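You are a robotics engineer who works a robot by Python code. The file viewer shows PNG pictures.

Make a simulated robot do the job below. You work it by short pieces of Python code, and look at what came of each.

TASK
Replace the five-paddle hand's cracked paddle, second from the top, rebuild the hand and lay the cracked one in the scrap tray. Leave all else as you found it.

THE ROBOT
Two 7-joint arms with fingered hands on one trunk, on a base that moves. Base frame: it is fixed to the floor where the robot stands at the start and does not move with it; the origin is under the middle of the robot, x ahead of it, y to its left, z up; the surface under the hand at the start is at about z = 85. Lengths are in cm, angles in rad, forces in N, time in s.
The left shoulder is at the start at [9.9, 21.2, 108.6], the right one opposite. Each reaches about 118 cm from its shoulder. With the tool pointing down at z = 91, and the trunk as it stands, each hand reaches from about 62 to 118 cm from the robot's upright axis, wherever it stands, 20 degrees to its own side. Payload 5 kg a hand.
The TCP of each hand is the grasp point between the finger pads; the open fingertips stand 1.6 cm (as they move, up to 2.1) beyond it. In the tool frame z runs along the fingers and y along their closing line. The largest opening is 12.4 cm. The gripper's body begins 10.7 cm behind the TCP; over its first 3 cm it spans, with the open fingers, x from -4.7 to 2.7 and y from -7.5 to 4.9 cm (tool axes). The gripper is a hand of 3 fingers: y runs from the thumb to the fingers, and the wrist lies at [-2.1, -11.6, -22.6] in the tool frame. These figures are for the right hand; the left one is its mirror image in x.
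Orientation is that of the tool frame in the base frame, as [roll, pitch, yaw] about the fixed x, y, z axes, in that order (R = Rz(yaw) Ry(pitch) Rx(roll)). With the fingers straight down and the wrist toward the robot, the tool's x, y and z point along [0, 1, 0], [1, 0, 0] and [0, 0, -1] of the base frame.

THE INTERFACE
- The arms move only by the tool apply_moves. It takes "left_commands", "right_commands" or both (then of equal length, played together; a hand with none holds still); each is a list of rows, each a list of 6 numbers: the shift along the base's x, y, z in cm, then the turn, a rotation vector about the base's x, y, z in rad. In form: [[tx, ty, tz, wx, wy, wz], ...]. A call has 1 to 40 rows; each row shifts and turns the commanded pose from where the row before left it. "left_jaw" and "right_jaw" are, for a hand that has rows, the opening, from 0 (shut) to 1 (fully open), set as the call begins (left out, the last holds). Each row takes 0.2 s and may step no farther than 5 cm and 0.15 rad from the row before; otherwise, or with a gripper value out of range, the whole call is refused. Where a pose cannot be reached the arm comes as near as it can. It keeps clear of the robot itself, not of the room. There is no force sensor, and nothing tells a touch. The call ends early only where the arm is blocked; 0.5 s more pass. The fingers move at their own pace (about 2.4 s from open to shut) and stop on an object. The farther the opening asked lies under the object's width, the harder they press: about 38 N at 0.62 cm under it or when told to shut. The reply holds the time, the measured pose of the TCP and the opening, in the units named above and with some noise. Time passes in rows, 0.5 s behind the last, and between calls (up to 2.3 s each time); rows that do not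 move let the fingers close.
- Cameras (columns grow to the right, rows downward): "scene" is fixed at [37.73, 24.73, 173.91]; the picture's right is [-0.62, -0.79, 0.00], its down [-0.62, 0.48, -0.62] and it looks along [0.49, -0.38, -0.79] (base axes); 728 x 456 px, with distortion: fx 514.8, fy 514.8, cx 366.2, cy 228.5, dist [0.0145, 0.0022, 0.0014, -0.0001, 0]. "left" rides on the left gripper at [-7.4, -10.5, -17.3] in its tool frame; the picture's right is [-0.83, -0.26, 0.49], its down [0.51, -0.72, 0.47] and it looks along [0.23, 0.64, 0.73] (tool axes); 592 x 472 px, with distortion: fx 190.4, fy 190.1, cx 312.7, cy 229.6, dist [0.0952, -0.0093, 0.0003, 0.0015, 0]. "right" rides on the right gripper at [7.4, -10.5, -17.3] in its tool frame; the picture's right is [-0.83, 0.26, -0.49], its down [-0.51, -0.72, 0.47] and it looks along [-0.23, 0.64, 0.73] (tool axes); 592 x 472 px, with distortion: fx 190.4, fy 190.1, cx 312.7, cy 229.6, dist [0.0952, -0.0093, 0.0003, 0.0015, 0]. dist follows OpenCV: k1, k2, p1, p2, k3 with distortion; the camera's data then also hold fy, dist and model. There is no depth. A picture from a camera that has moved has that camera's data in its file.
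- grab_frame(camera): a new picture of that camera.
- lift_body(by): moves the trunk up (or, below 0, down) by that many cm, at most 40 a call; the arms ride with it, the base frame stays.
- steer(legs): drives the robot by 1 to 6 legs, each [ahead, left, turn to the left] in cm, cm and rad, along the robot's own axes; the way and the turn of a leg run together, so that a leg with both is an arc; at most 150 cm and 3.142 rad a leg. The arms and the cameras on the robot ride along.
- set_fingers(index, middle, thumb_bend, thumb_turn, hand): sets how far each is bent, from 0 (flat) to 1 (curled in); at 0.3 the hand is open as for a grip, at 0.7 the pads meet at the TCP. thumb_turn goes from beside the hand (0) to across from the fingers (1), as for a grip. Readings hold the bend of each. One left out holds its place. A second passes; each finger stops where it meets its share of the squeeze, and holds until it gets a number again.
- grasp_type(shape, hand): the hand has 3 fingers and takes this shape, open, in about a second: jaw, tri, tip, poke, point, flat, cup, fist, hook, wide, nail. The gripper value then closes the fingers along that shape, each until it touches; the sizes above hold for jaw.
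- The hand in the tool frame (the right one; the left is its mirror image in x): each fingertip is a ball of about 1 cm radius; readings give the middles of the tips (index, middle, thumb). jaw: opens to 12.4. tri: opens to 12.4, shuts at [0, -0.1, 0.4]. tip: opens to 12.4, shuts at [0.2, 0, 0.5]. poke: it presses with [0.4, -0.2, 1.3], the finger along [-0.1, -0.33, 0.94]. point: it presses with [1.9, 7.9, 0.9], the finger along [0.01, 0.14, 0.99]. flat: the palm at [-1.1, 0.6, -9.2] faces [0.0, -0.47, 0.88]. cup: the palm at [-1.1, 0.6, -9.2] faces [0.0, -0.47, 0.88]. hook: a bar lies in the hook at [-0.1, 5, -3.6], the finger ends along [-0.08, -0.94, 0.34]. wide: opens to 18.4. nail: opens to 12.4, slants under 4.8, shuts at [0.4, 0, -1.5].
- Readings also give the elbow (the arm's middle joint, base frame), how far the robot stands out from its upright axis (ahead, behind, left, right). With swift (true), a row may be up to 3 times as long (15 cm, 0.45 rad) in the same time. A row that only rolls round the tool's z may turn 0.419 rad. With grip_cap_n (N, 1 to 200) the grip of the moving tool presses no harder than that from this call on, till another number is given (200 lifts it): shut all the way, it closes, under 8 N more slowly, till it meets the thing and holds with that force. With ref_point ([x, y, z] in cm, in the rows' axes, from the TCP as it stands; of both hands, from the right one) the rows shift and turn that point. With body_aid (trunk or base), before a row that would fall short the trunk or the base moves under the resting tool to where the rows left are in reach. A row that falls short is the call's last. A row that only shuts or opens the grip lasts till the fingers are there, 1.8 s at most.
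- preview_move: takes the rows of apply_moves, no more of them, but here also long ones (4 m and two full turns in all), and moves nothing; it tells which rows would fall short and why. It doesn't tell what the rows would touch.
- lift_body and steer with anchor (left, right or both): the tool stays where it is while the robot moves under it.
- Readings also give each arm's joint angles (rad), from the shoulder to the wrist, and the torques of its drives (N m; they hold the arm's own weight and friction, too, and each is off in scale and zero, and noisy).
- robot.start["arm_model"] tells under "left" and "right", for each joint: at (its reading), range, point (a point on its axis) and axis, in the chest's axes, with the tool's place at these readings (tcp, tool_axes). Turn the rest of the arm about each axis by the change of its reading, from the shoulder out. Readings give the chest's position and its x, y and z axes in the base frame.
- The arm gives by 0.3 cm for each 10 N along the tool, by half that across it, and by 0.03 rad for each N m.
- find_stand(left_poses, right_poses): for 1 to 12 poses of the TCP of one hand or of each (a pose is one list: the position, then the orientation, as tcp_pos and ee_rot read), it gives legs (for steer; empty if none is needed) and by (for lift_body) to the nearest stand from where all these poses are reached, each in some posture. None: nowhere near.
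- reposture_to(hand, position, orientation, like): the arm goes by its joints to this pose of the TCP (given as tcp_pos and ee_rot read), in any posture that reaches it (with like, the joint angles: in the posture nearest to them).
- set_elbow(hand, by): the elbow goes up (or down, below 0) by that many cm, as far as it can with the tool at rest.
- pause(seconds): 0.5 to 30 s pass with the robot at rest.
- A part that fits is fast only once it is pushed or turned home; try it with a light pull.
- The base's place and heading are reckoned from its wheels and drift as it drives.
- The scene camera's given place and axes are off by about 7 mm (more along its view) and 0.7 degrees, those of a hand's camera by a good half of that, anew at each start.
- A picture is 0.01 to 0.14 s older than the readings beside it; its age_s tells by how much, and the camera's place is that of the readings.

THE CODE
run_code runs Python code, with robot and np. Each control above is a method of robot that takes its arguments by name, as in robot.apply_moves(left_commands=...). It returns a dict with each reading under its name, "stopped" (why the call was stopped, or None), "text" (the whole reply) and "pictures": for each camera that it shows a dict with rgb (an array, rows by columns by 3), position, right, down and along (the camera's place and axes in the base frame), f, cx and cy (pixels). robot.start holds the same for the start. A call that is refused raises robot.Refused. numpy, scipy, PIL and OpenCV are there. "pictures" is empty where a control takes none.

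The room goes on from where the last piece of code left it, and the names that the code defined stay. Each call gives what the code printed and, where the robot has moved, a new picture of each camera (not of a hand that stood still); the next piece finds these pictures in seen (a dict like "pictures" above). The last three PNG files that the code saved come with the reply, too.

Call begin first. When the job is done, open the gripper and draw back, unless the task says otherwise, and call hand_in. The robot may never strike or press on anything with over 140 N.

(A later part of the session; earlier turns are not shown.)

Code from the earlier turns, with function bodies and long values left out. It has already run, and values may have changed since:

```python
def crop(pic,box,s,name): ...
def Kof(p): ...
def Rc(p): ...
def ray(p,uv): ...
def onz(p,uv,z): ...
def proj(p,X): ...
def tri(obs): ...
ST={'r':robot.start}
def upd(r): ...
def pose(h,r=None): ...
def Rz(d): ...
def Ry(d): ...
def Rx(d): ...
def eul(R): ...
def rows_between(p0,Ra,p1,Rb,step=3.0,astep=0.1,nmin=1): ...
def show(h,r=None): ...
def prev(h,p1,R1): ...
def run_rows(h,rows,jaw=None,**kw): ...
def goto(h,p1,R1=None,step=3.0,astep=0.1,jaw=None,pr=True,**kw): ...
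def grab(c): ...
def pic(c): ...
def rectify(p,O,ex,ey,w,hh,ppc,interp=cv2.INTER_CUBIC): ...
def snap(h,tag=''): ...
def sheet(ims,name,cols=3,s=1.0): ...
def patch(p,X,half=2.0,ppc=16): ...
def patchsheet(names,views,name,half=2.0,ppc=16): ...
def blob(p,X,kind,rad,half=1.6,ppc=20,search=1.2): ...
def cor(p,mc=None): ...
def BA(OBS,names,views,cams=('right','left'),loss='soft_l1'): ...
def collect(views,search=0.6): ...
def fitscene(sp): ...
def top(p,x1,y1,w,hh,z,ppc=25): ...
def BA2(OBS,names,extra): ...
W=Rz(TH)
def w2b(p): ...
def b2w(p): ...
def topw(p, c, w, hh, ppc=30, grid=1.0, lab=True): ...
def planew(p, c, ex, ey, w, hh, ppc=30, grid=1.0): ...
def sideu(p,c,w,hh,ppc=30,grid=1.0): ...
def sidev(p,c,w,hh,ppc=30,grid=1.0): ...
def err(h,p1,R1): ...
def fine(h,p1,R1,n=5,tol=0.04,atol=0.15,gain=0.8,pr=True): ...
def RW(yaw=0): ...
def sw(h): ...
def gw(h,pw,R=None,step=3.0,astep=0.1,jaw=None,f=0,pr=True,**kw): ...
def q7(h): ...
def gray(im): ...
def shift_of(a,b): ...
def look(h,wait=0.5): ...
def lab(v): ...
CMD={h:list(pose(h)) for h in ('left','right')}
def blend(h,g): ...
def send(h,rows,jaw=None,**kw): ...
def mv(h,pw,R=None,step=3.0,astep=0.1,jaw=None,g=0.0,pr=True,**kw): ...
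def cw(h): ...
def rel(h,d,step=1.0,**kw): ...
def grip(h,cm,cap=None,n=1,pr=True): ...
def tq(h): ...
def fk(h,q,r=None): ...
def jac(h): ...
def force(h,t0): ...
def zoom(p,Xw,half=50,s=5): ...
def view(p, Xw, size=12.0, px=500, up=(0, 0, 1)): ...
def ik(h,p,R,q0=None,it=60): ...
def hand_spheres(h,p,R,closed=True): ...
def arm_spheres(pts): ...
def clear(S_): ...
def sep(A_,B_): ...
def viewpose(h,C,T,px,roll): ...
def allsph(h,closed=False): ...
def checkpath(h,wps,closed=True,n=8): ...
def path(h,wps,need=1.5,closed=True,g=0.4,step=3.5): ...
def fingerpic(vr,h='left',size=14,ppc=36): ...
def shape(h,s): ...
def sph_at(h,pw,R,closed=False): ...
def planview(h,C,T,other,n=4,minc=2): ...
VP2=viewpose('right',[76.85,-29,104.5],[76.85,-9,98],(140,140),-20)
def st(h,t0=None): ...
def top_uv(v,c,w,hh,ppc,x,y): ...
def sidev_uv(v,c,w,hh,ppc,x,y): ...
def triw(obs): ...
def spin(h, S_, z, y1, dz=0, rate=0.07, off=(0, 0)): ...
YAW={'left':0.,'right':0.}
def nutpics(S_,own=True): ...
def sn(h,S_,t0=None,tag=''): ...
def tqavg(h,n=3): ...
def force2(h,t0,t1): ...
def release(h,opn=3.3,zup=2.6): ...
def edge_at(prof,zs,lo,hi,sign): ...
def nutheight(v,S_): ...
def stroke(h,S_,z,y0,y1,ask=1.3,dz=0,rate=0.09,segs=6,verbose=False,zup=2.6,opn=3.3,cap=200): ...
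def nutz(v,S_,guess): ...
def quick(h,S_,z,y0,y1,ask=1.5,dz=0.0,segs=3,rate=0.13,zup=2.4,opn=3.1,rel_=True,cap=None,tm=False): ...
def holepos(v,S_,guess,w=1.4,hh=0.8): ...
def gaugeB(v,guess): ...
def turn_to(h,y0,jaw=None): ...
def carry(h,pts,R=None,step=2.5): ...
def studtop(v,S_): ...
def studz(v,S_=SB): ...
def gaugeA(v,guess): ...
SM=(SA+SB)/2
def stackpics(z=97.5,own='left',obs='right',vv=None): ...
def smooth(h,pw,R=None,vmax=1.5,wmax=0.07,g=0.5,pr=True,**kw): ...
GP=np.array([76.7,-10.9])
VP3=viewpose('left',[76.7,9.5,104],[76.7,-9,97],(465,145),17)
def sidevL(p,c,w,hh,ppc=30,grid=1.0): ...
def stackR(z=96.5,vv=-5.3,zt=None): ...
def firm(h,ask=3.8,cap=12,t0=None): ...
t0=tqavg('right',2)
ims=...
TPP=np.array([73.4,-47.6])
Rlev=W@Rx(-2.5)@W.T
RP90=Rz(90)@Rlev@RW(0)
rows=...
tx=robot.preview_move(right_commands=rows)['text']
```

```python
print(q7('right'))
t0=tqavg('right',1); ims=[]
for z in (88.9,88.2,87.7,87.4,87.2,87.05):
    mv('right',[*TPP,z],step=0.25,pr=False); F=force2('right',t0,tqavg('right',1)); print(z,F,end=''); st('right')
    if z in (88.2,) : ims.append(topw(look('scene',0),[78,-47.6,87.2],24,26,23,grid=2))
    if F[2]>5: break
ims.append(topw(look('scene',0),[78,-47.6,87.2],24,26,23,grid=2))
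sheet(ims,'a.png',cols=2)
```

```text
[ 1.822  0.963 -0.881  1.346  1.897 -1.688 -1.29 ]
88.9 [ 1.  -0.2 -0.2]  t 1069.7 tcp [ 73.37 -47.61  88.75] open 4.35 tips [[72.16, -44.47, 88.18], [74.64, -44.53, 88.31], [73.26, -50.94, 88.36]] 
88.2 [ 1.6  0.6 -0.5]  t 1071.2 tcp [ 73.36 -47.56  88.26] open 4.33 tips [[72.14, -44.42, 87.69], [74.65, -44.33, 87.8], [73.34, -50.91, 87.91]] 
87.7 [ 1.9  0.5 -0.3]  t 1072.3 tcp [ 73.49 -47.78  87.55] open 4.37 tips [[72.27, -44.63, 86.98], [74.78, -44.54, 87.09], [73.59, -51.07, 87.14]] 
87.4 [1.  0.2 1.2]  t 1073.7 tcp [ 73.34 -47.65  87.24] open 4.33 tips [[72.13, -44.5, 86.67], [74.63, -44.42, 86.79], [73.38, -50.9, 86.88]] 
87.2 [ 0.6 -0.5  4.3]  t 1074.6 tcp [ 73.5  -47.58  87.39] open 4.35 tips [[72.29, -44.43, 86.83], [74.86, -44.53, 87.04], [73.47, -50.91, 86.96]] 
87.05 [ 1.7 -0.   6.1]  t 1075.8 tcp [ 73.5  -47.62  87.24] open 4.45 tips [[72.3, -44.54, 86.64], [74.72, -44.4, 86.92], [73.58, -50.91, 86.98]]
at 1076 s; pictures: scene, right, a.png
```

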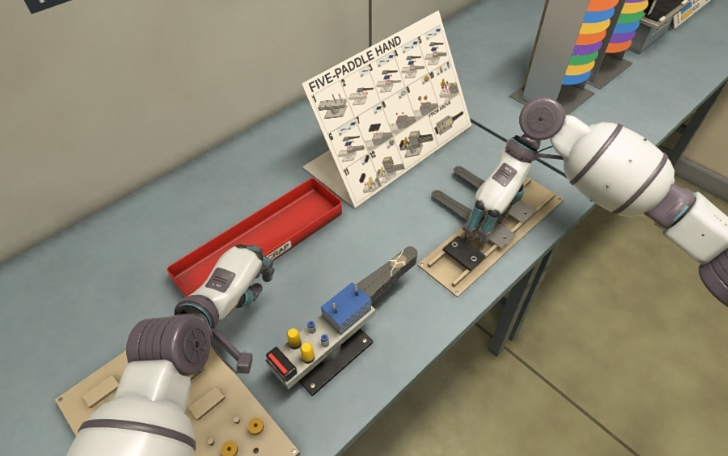

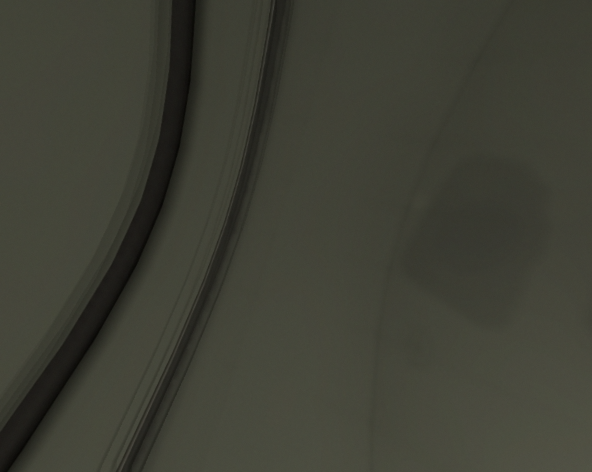

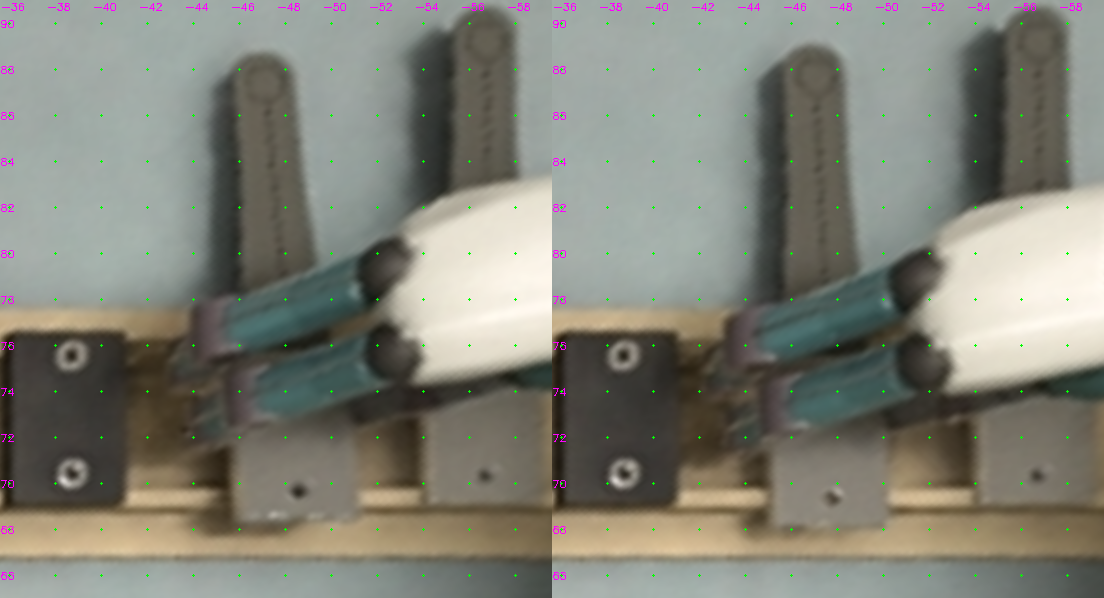

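```python
mv('right',[*TPP,87.2],pr=False)
for cap in (5,1):
    send('right',[[0]*6]*2,grip_cap_n=cap); upd(robot.pause(seconds=0.5))
grip('right',5.8,cap=200)
smooth('right',[*TPP,95],vmax=0.8)
print(ST['r']['right_elbow'],q7('right'))
r=upd(robot.set_elbow(hand='right',by=15)); print(r['right_elbow'],q7('right'),r['stopped']); sw('right')
vl=look('right'); vs=look('scene',0)
sheet([topw(vl,[78,-49,87.2],26,26,23,grid=2),topw(vs,[78,-49,87.2],26,26,23,grid=2)],'a.png',cols=2)
```

```text
right t 1080.2 W [ 73.48 -47.62  87.2 ] rv [-2.28 -2.05 90.1 ] open 5.84 stop None
   tips [[1.21, 4.03, 0.49], [-1.23, 3.88, 0.51], [0.0, -3.99, 0.43]] bend [0.5, 0.51, 0.52, 1.0]
right t 1084.0 W [ 73.28 -47.58  94.98] rv [-2.45 -1.96 90.26] open 5.82 stop None
[39.08, -58.4, 102.38] [ 1.901  0.956 -0.881  1.33   1.916 -1.745 -1.251]
[36.39, -59.98, 117.09] [ 2.484  1.023 -1.859  1.326  2.353 -1.428 -1.454] None
right t 1086.3 W [ 73.27 -47.59  94.98] rv [-2.45 -1.96 90.26] open 5.82 stop None
at 1087 s; pictures: scene, right, a.png
```

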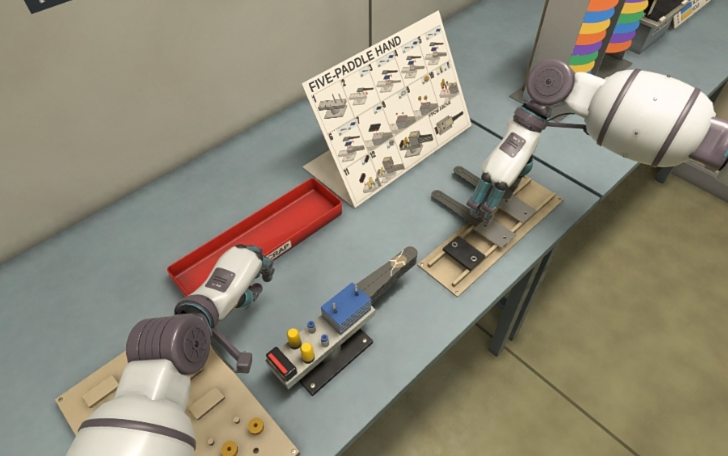

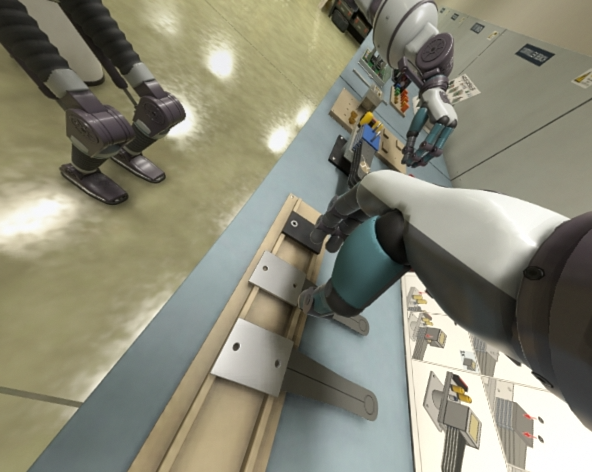

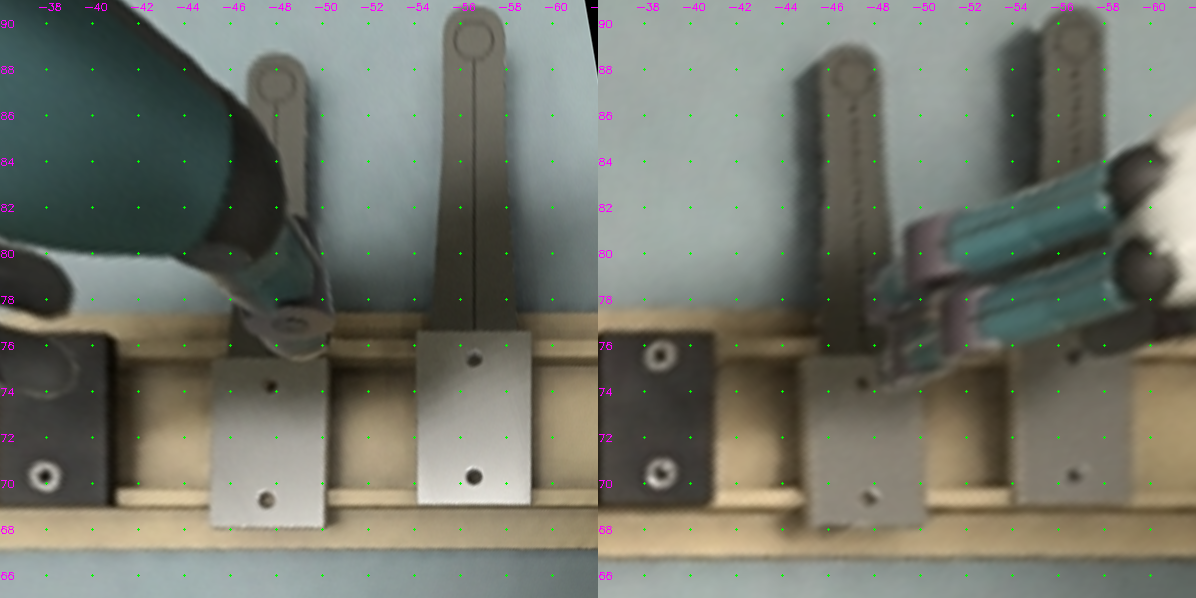

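```python
def blobw(v,Xw,kind='dark',rad=0.33,half=1.0,search=0.6):
    uv=blob(v,w2b(Xw),kind,rad,half=half,search=search); return uv
hA=triw([(vl,blobw(vl,[69.3,-47.6,87.2])),(vs,blobw(vs,[69.4,-47.7,87.2]))]); print(hA)
def tipview(v,h='right'):
    # picture in the tool frame, on the plane of a level paddle's top
    p,R=v['tp'],v['tR']
    return rectify(v,p+R@np.array([7,4,0.0]),-R[:,0],-R[:,1],25,8,36)
TPG=np.array([73.55,-47.6])
R2=Rz(90)@W@Rx(1.5)@W.T@RW(0)
smooth('right',[*TPG,90],R2); mv('right',[*TPG,88.2],R2,step=0.6,g=0.4); mv('right',[*TPG,87.2],R2,step=0.4,pr=False); upd(robot.pause(seconds=0.5)); st('right')
t0=tq('right'); ims=[tipview(look('right',0))]
firm('right',ask=3.6,cap=12,t0=t0); send('right',[[0]*6]*2,grip_cap_n=20); upd(robot.pause(seconds=0.5)); st('right',t0)
ims.append(tipview(look('right',0)))
for dz in (0.6,0.9):
    rel('right',[0,0,dz],step=0.15,pr=False); ims.append(tipview(look('right'))); st('right',t0)
upd(robot.pause(seconds=5)); ims.append(tipview(look('right'))); st('right',t0)
sheet(ims,'a.png',cols=2)
```

```text
(array([ 69.242, -47.627,  87.394]), [0.02, 0.02])
right t 1088.8 W [ 73.45 -47.52  89.88] rv [ 1.23  1.37 89.83] open 5.82 stop None
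right t 1090.2 W [ 73.7  -47.56  88.28] rv [ 1.24  1.37 89.71] open 5.82 stop None
  t 1091.7 tcp [ 73.65 -47.76  87.1 ] open 5.88 tips [[72.48, -43.86, 86.6], [74.85, -43.89, 86.62], [73.63, -51.75, 86.68]] 
  t 1092.7 tcp [ 73.67 -47.75  87.1 ] open 4.75 tips [[72.32, -44.45, 86.6], [74.92, -44.46, 86.56], [73.67, -51.15, 86.77]] [ 0.3  0.3 -0.1]
  t 1093.9 tcp [ 73.56 -47.63  87.2 ] open 4.5 tips [[72.31, -44.39, 86.8], [74.79, -44.45, 86.76], [73.55, -51.09, 86.86]] [-0.1  0.4 -0.6]
  t 1095.1 tcp [ 73.57 -47.63  87.21] open 4.35 tips [[72.24, -44.53, 86.78], [74.78, -44.49, 86.74], [73.51, -50.93, 86.91]] [ 1.2  1.3 -0.8]
  t 1096.8 tcp [ 73.66 -47.61  87.72] open 4.28 tips [[72.32, -44.51, 87.3], [74.86, -44.46, 87.25], [73.6, -51.09, 87.34]] [-0.1  0.5 -0.9]
  t 1098.9 tcp [ 73.57 -47.8   88.62] open 4.28 tips [[72.23, -44.71, 88.2], [74.77, -44.66, 88.15], [73.51, -51.28, 88.24]] [ 0.3  1.  -1.4]
  t 1104.4 tcp [ 73.57 -47.8   88.62] open 4.24 tips [[72.23, -44.71, 88.2], [74.77, -44.66, 88.15], [73.51, -51.28, 88.24]] [ 0.1  0.4 -1.6]
at 1104 s; pictures: scene, right, a.png
```

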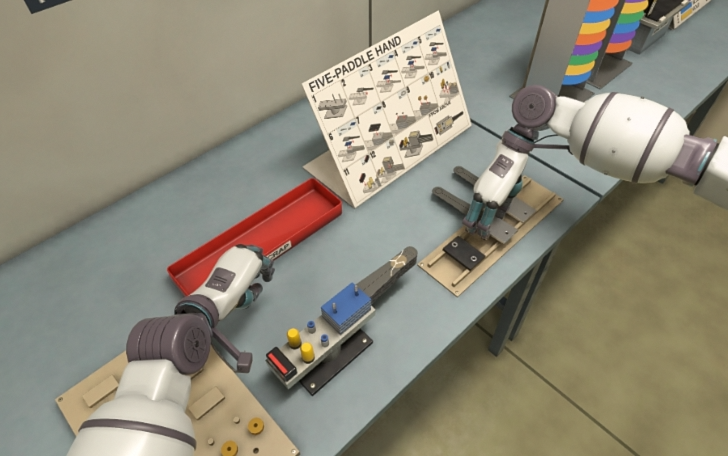

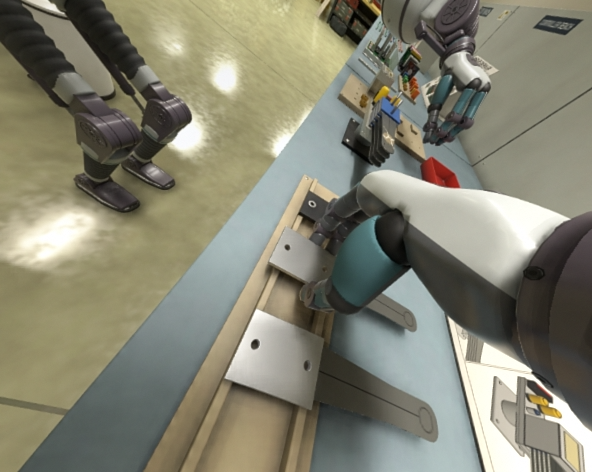

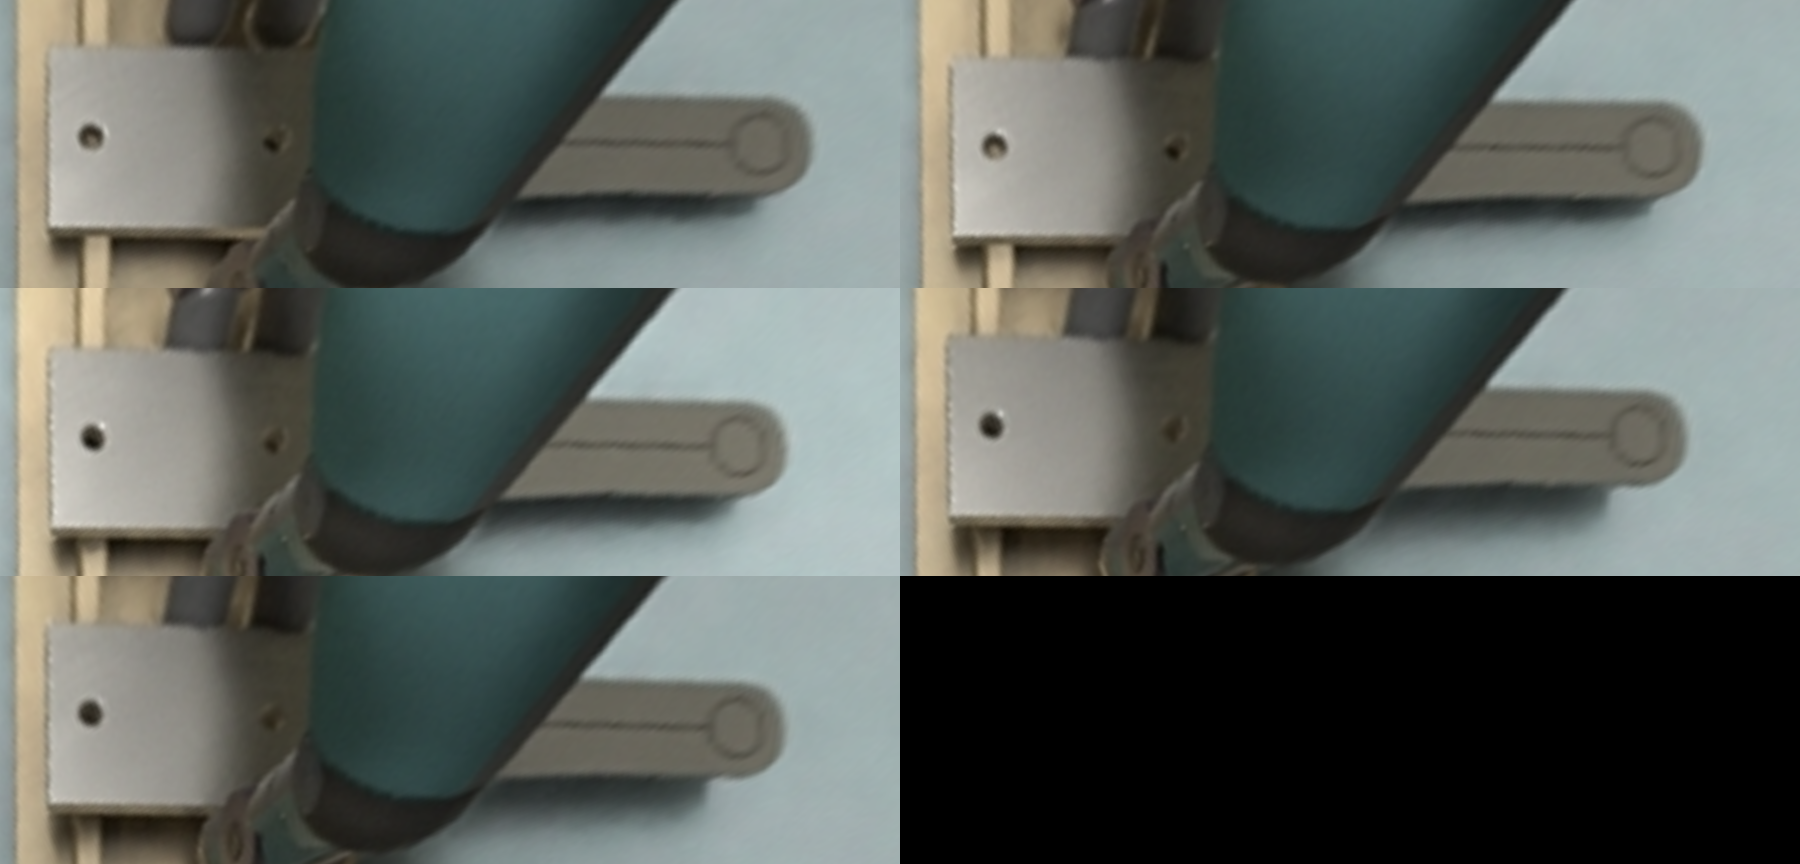

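```python
ims=[]
smooth('right',[*TPG,91.5],R2,vmax=0.6); ims.append(tipview(look('right',0))); st('right',t0)
smooth('right',[TPG[0],-50,91.5],Rz(-35)@R2,wmax=0.05); ims.append(tipview(look('right',0))); st('right')
smooth('right',[*TPG,91.5],R2,wmax=0.05); ims.append(tipview(look('right',0))); st('right',t0)
smooth('right',[*TPG,88.6],R2,vmax=0.6); ims.append(tipview(look('right',0))); st('right',t0)
sheet(ims,'a.png',cols=2)
```

```text
right t 1106.7 W [ 73.45 -47.75  91.46] rv [ 1.24  0.74 89.77] open 4.23 stop None
  t 1106.7 tcp [ 73.45 -47.75  91.46] open 4.23 tips [[72.11, -44.65, 91.04], [74.65, -44.6, 90.99], [73.45, -51.07, 91.01]] [-1.  -0.2 -1.4]
right t 1111.3 W [ 73.49 -49.97  91.45] rv [ 1.6   0.66 55.1 ] open 4.21 stop None
  t 1111.3 tcp [ 73.49 -49.97  91.45] open 4.21 tips [[74.34, -46.7, 90.95], [76.27, -48.03, 90.88], [71.6, -52.69, 91.01]] 
right t 1115.9 W [ 73.81 -47.67  91.45] rv [ 1.29  1.05 90.  ] open 4.21 stop None
  t 1115.9 tcp [ 73.81 -47.67  91.45] open 4.21 tips [[72.64, -44.51, 90.95], [74.99, -44.49, 90.89], [73.9, -50.97, 91.03]] [ 0.1  0.  -1.4]
right t 1118.4 W [ 73.55 -47.76  88.53] rv [ 1.29  1.05 90.  ] open 4.21 stop None
  t 1118.4 tcp [ 73.55 -47.76  88.53] open 4.21 tips [[72.38, -44.6, 88.03], [74.71, -44.67, 88.06], [73.56, -51.05, 88.11]] [ 1.8  1.  -2.5]
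at 1118 s; pictures: scene, a.png
```

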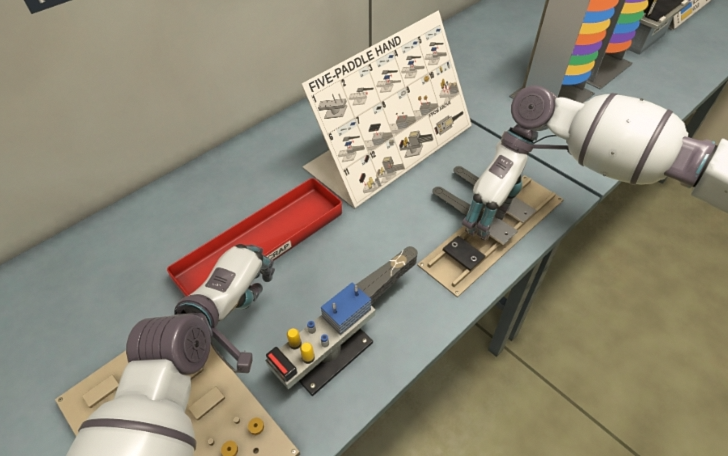

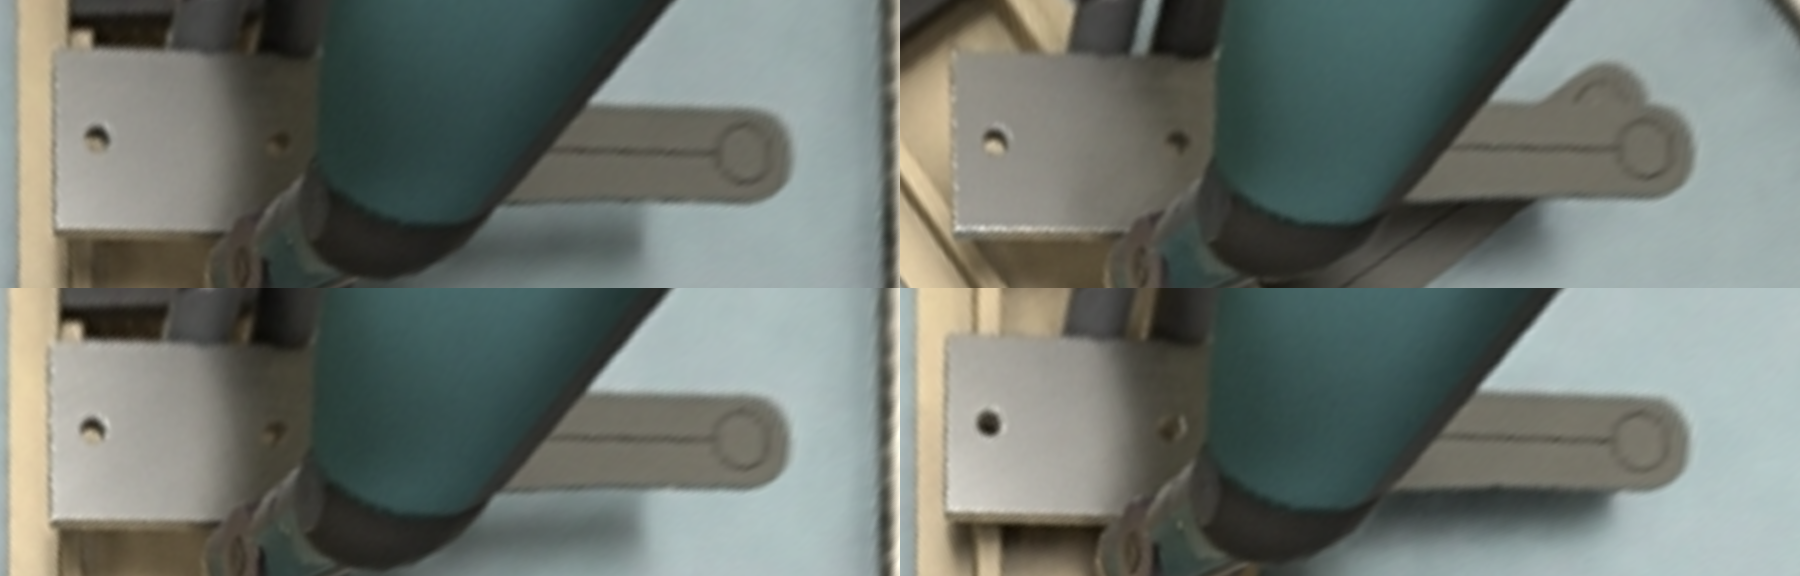

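```python
t0=tqavg('right',1)
for z in (87.8,87.45,87.25,87.1):
    mv('right',[*TPG,z],step=0.25,pr=False); F=force2('right',t0,tqavg('right',1)); print(z,F,end=''); st('right')
    if F[2]>4: break
def letgo(h,opn=5.8):
    for cap in (8,2):
        send(h,[[0]*6]*2,grip_cap_n=cap); upd(robot.pause(seconds=0.5))
    grip(h,opn,cap=200,pr=False); st(h)
letgo('right')
smooth('right',[*TPG,96],RW(90),vmax=0.8); VTP=look('right')
smooth('right',[74,-50,106],RW(30),vmax=2.5,wmax=0.1); YAW['right']=30
grip('right',0.5,cap=10,pr=False)
# left hand out of its viewing pose
path('left',[(VP3[0]+np.array([0,2,11]),VP3[1]),(w2b([76,6,107]),RW(0))],step=2.5); YAW['left']=0
shape('left','tri'); grip('left',6.0,cap=200,pr=False)
path('right',[(VP2[0]+w2b([-3,-8,12]),VP2[1]),VP2],step=2.5); print(q7('right'))
```

```text
87.8 [ 1.1  0.3 -0.8]  t 1120.3 tcp [ 73.47 -47.47  87.94] open 4.21 tips [[72.29, -44.31, 87.43], [74.74, -44.41, 87.46], [73.48, -50.76, 87.53]] 
87.45 [ 0.9 -0.   0. ]  t 1121.5 tcp [ 73.55 -47.43  87.53] open 4.21 tips [[72.38, -44.27, 87.03], [74.83, -44.37, 87.05], [73.56, -50.72, 87.11]] 
87.25 [ 1.1  0.3 -0.6]  t 1122.5 tcp [ 73.47 -47.54  87.28] open 4.16 tips [[72.3, -44.38, 86.78], [74.71, -44.34, 86.76], [73.69, -50.82, 86.93]] 
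87.1 [0.6 0.7 1.4]  t 1123.7 tcp [ 73.57 -47.57  87.26] open 4.17 tips [[72.4, -44.41, 86.76], [74.81, -44.37, 86.74], [73.59, -50.82, 86.87]] 
  t 1127.5 tcp [ 73.57 -47.67  87.29] open 5.58 tips [[72.21, -43.88, 86.74], [74.72, -43.75, 86.76], [73.57, -51.7, 86.94]] 
right t 1131.6 W [ 73.38 -47.3   96.1 ] rv [-0.12  0.3  89.89] open 5.59 stop None
right t 1136.1 W [ 74.08 -50.02 105.98] rv [-0.16 -0.08 30.24] open 5.6 stop None
clear room 5.9 other arm 41.7
left t 1142.4 W [ 75.92   6.12 107.06] rv [ 0.57 -0.2   0.27] open 0.38 stop None
clear room 5.5 other arm 20.9
right t 1151.2 W [ 94.64 -17.    97.35] rv [ 12.13 -34.26  58.06] open 0.52 stop None
[ 2.093  0.709 -1.384  1.318  2.299 -0.632 -1.005]
at 1151 s; pictures: scene, right, left
```

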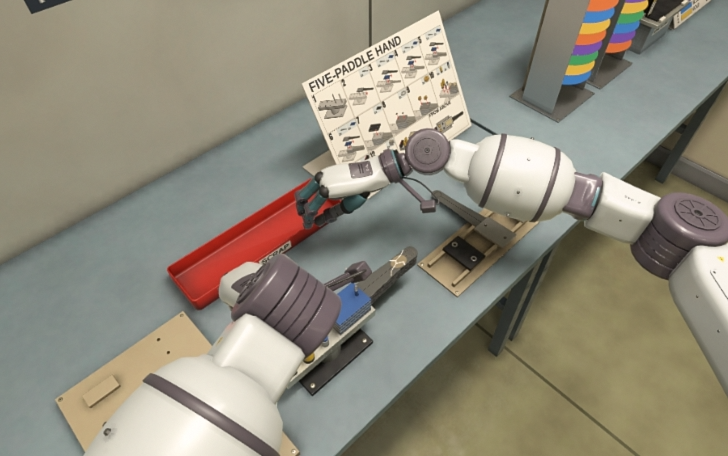

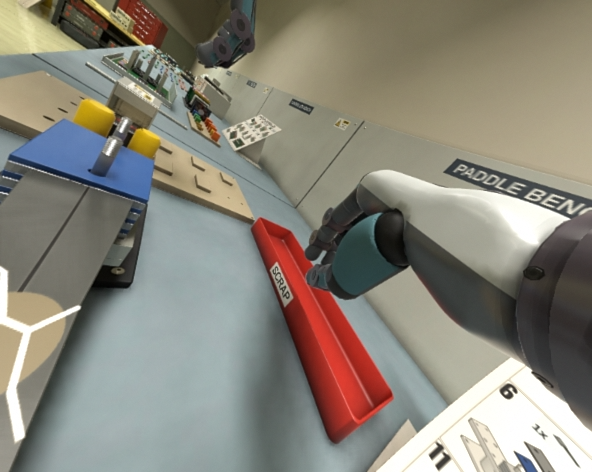

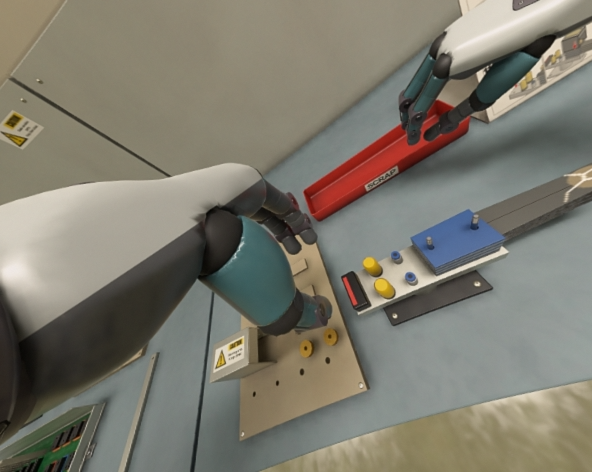

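```python
smooth('left',[*SM,101],RW(0),vmax=2)
mv('left',[*SM,98.5],RW(0),step=1,g=0.4)
mv('left',[*SM,96.7],RW(0),step=0.8,g=0.4)
mv('left',[*SM,95.68],RW(0),step=0.5,g=0.3)
def stackL(z=96.5,vv=-12.85,zt=None):
    vo=look('right'); vl=look('left',0); ST['vo'],ST['vl']=vo,vl
    return [sidev(vo,[76.7,vv,z],9,7,62,grid=0.5),topw(vl,[76.7,-10,z if zt is None else zt],7,7,62,grid=1)]
t0=tqavg('left',2)
grip('left',3.8,cap=4,pr=False); st('left',t0); send('left',[[0]*6]*2,grip_cap_n=6); upd(robot.pause(seconds=0.5)); st('left',t0)
ims=stackL(zt=95.68)
for i in range(2):
    rel('left',[0,0,0.3],step=0.15,pr=False); ims+=stackL(zt=95.68+0.3*(i+1)); st('left',t0)
sheet(ims[0::2]+ims[1::2],'a.png',cols=3)
```

```text
left t 1154.7 W [ 76.73  -9.09 101.02] rv [-0.17  0.09 -0.25] open 5.92 stop None
left t 1156.2 W [76.83 -9.07 98.43] rv [-0.06  0.21  0.21] open 5.92 stop None
left t 1157.9 W [76.65 -9.01 96.72] rv [-0.06  0.21  0.21] open 5.92 stop None
left t 1159.5 W [76.67 -9.09 95.58] rv [ 0.06 -0.03  0.04] open 5.92 stop None
  t 1161.6 tcp [76.8  -9.12 95.59] open 4.73 tips [[80.0, -10.4, 95.01], [80.08, -7.88, 95.06], [73.52, -9.1, 95.28]] [ 0.6  0.1 -0.6]
  t 1162.8 tcp [76.75 -9.14 95.78] open 4.39 tips [[79.98, -10.48, 95.28], [80.03, -7.9, 95.25], [73.53, -9.15, 95.49]] [3.1 0.1 0.7]
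  t 1164.5 tcp [76.7  -9.14 95.97] open 4.39 tips [[79.93, -10.48, 95.47], [79.92, -7.96, 95.46], [73.48, -9.15, 95.68]] [ 1.  -1.2 -2.5]
  t 1165.9 tcp [76.84 -9.03 96.31] open 4.39 tips [[80.06, -10.37, 95.81], [80.06, -7.85, 95.8], [73.62, -9.03, 96.02]] [ 1.1 -2.  -1.9]
at 1166 s; pictures: scene, left, a.png
```

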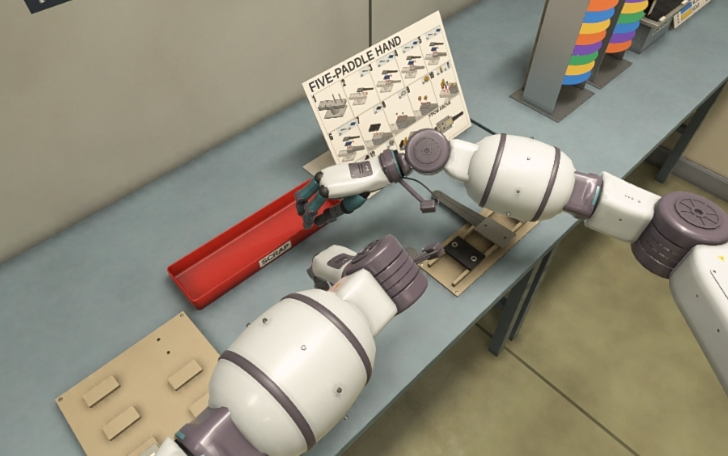

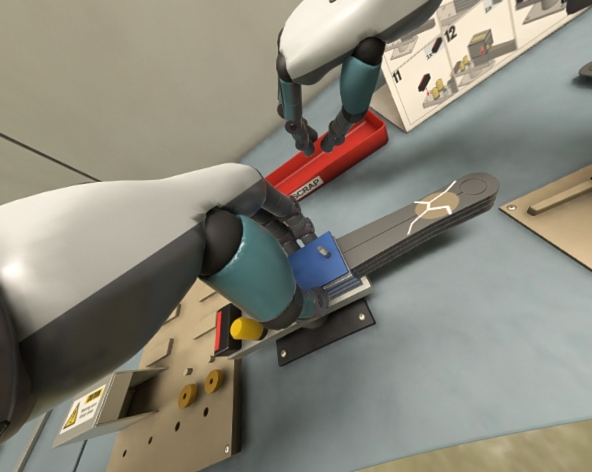

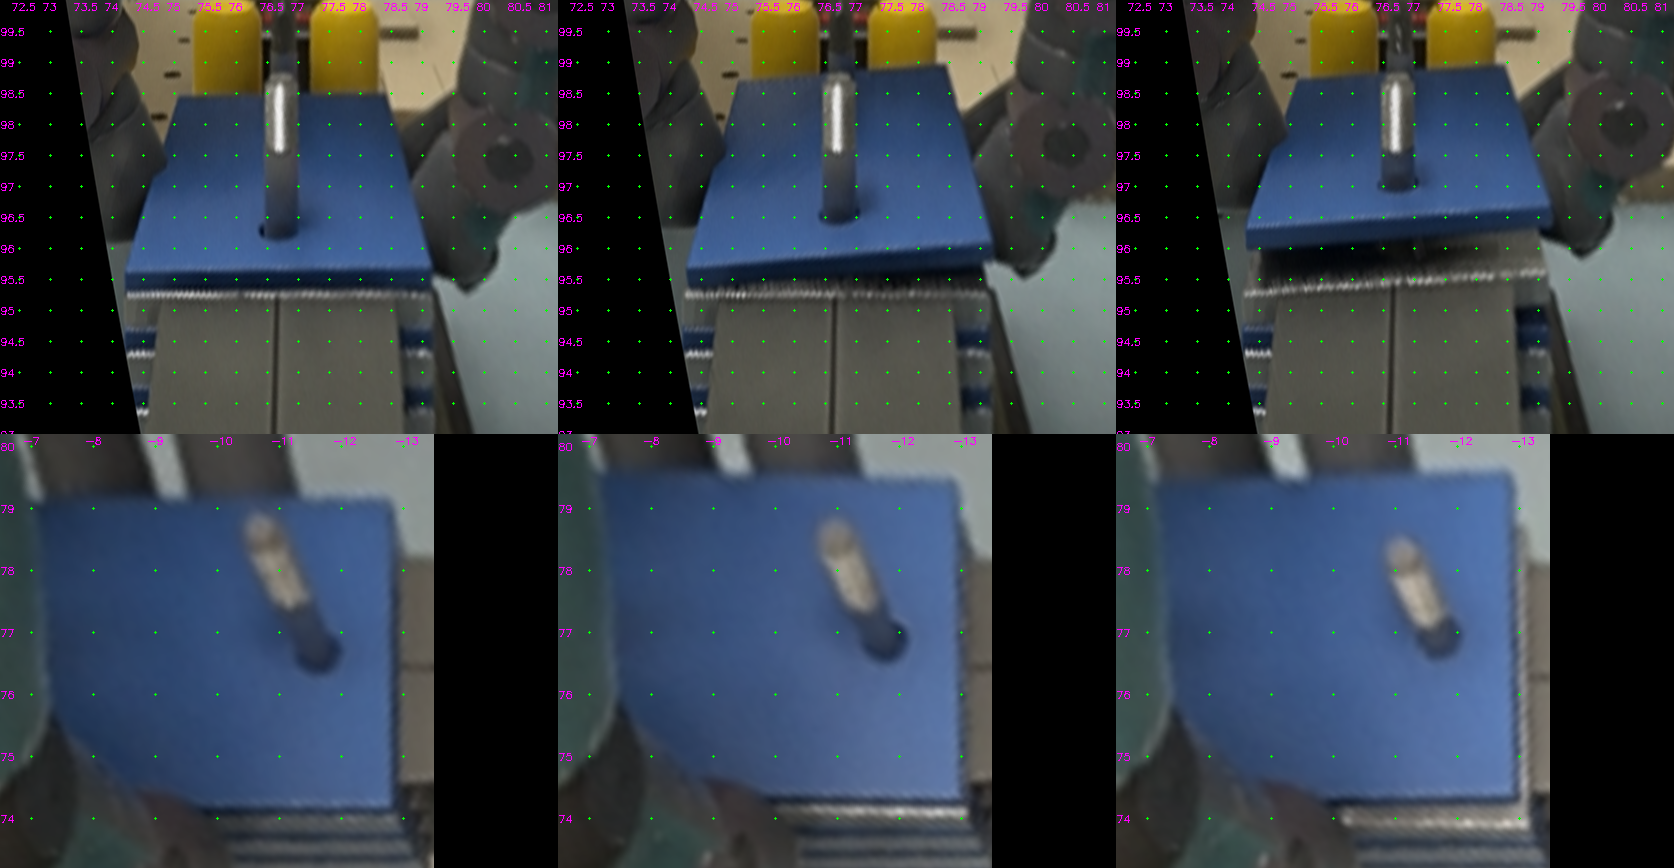

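```python
ims=[]
for i in range(3):
    rel('left',[0,0,0.3],step=0.15,pr=False); ims+=stackL(zt=cw('left')[2]); st('left',t0)
sheet(ims[0::2]+ims[1::2],'a.png',cols=3)
```

```text
t 1166.9 tcp [76.73 -9.07 96.46] open 4.36 tips [[79.95, -10.41, 95.96], [79.98, -7.78, 95.94], [73.51, -9.07, 96.17]] [ 2.6  0.3 -3. ]
  t 1168.0 tcp [76.72 -9.25 96.65] open 4.36 tips [[79.94, -10.59, 96.15], [79.97, -7.96, 96.13], [73.62, -9.41, 96.33]] [ 5.1 -1.5 -4.5]
  t 1169.4 tcp [76.68 -9.1  97.07] open 3.54 tips [[79.29, -10.35, 96.57], [79.26, -7.84, 96.73], [73.66, -9.15, 96.72]] [-2.5  1.1 -0.1]
at 1169 s; pictures: scene, left, a.png
```

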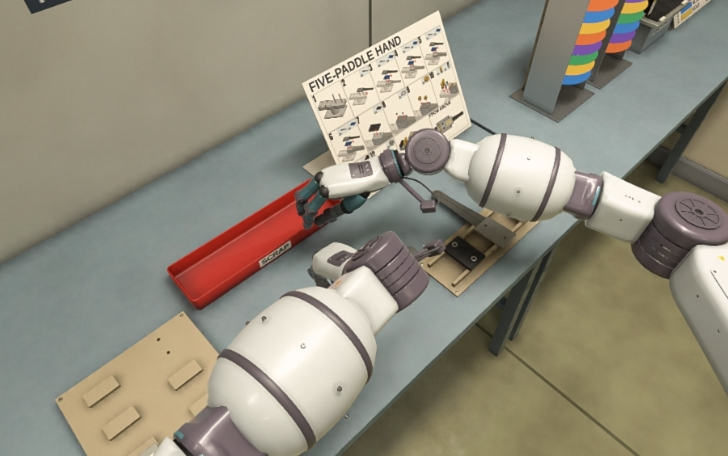

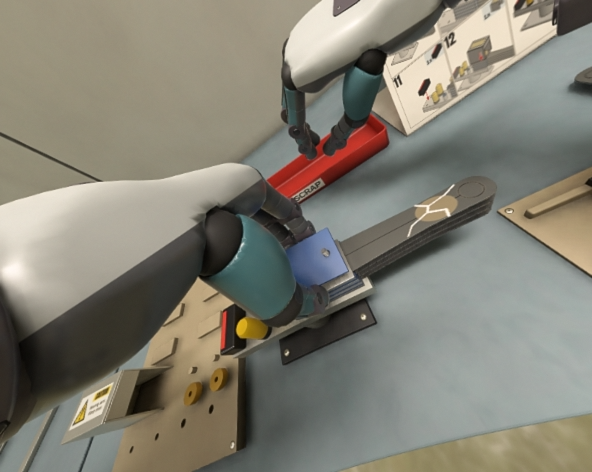

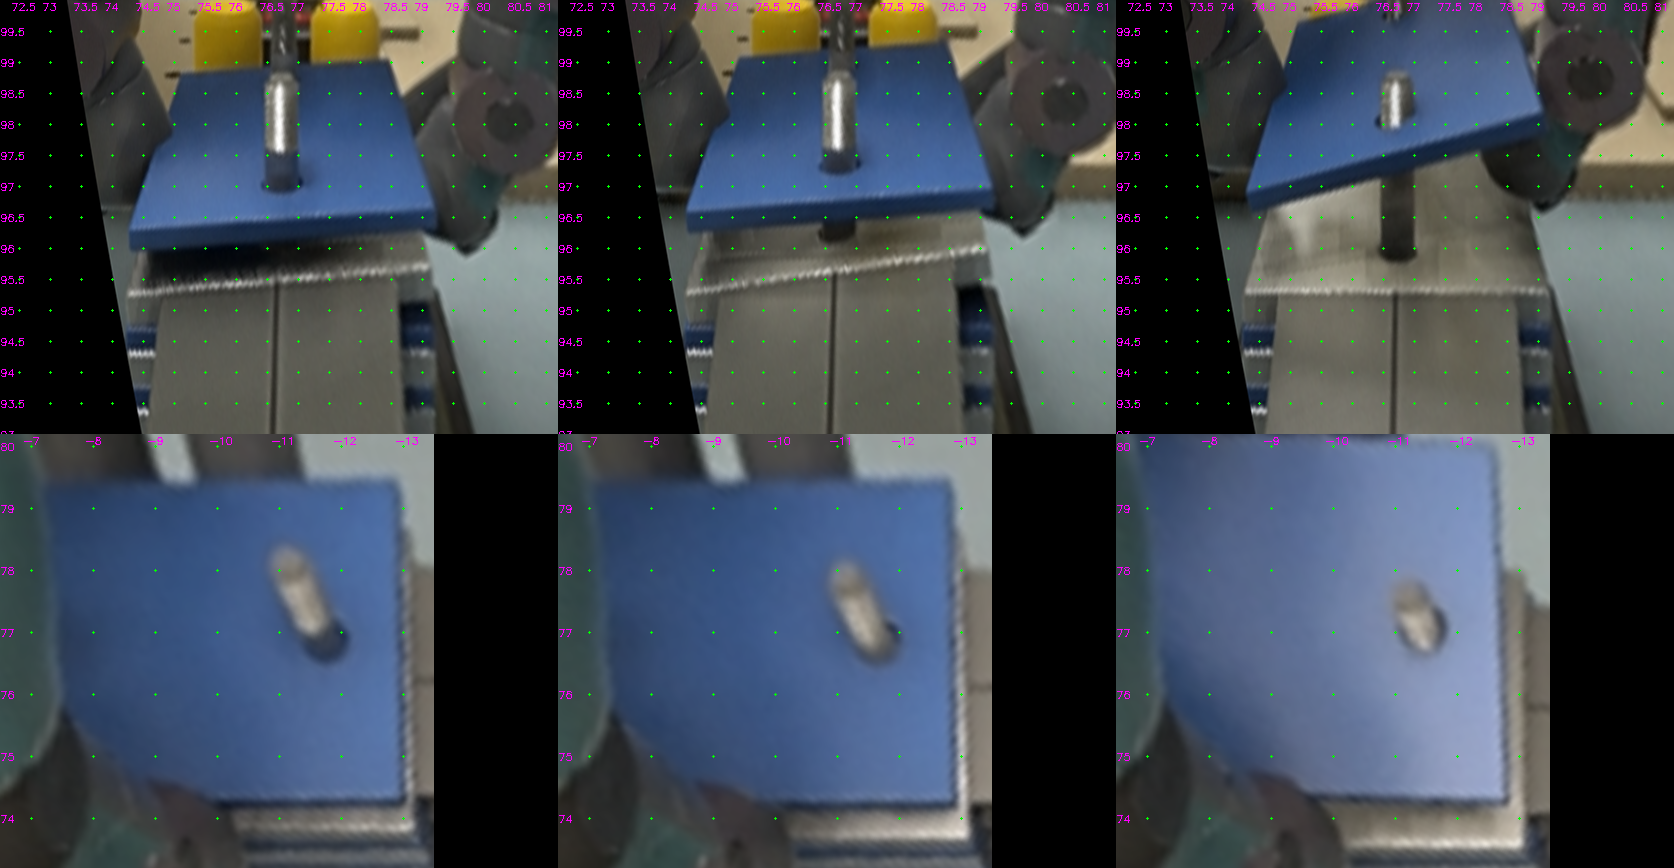

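```python
grip('left',4.6,cap=3,pr=False); st('left'); rel('left',[0,0,-0.7],step=0.2,pr=False); grip('left',6.0,cap=200,pr=False)
ims=stackL(zt=95.68)
RT=W@Ry(-1.6)@W.T@RW(0)   # fingers up, thumb down
mv('left',[*SM,96.6],RT,step=0.5,g=0.5)
mv('left',[*SM,95.9],RT,step=0.5,g=0.3); st('left')
t0=tqavg('left',2)
grip('left',3.8,cap=3,pr=False); upd(robot.pause(seconds=0.5)); st('left',t0)
ims+=stackL(zt=95.68)
for i in range(2):
    rel('left',[0,0,0.35],step=0.2,pr=False); ims+=stackL(zt=95.68+0.35*(i+1)); st('left',t0)
sheet(ims[0::2]+ims[1::2],'a.png',cols=4,s=0.8)
```

```text
t 1170.6 tcp [76.68 -9.11 97.09] open 4.52 tips [[79.89, -10.46, 96.6], [79.88, -7.85, 96.72], [73.25, -9.09, 96.67]] 
left t 1174.2 W [76.68 -9.17 96.65] rv [ 0.17 -1.47  0.04] open 5.96 stop None
left t 1175.7 W [76.68 -9.03 95.99] rv [-0.23 -1.81  0.1 ] open 5.96 stop None
  t 1175.7 tcp [76.68 -9.03 95.99] open 5.96 tips [[80.69, -10.27, 95.57], [80.64, -7.69, 95.58], [72.62, -9.05, 95.56]] 
  t 1178.3 tcp [76.73 -9.01 96.  ] open 4.68 tips [[80.1, -10.2, 95.58], [80.06, -7.8, 95.6], [73.28, -9.01, 95.55]] [1.3 0.8 1.2]
  t 1180.2 tcp [76.78 -9.   96.18] open 4.63 tips [[80.14, -10.2, 95.76], [80.1, -7.8, 95.78], [73.44, -9.02, 95.69]] [ 3.4 -1.2 -0.7]
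  t 1181.4 tcp [76.71 -9.05 96.41] open 4.63 tips [[80.08, -10.25, 95.99], [80.03, -7.85, 96.01], [73.37, -9.07, 95.92]] [ 2.6 -0.5 -0.7]
at 1181 s; pictures: scene, left, a.png
```

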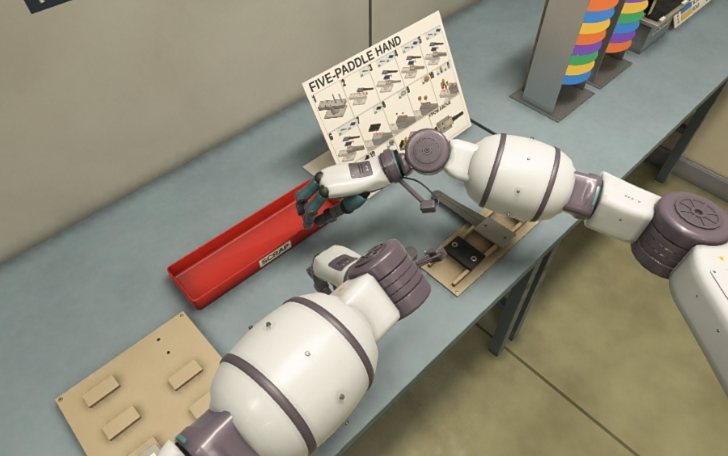

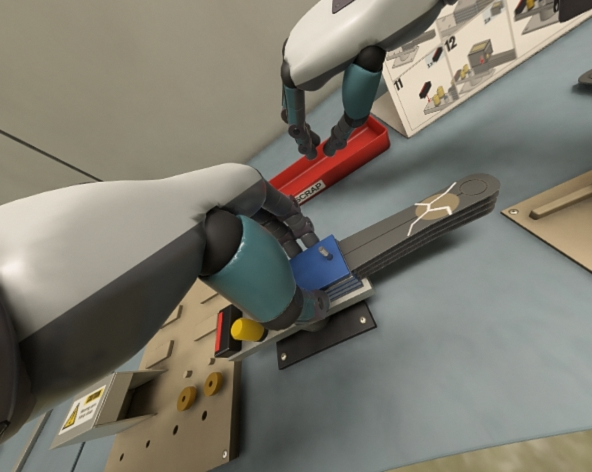

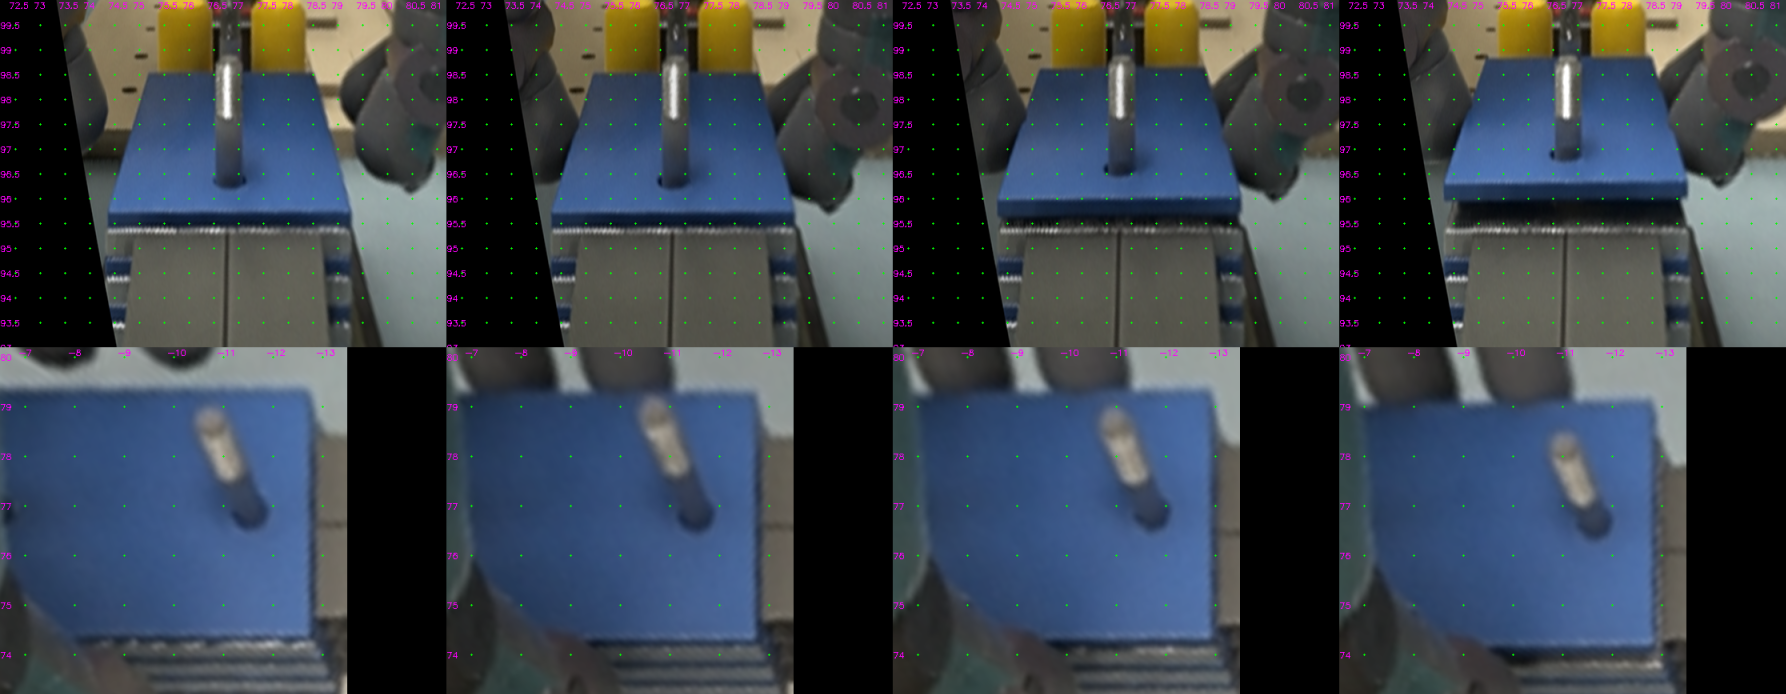

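```python
ims=[]
for i in range(4):
    rel('left',[0,0,0.85],step=0.15,pr=False); ims+=stackL(z=98,zt=cw('left')[2]-0.25); st('left',t0)
    if ST['r']['left_opening']<4.3: break
sheet(ims[0::2]+ims[1::2],'a.png',cols=4,s=0.8)
SP_UP=(ST['vo'],ST['vl'],cw('left').copy())
```

```text
t 1183.4 tcp [76.74 -8.99 97.3 ] open 4.63 tips [[80.1, -10.18, 96.88], [80.06, -7.78, 96.9], [73.4, -9.0, 96.81]] [ 4.1  0.2 -0.4]
  t 1185.5 tcp [76.78 -9.09 98.25] open 4.63 tips [[79.96, -10.27, 97.89], [80.1, -7.89, 97.85], [73.29, -9.09, 97.74]] [ 0.9 -1.9 -0.3]
  t 1187.5 tcp [76.67 -9.18 99.12] open 4.63 tips [[79.85, -10.36, 98.76], [79.99, -7.98, 98.72], [73.18, -9.18, 98.61]] [-0.6 -0.3 -0.1]
  t 1189.5 tcp [76.66 -9.12 99.9 ] open 4.63 tips [[79.85, -10.29, 99.54], [79.99, -7.91, 99.5], [73.18, -9.12, 99.39]] [-1.3  0.1  1.3]
at 1189 s; pictures: scene, left, a.png
```

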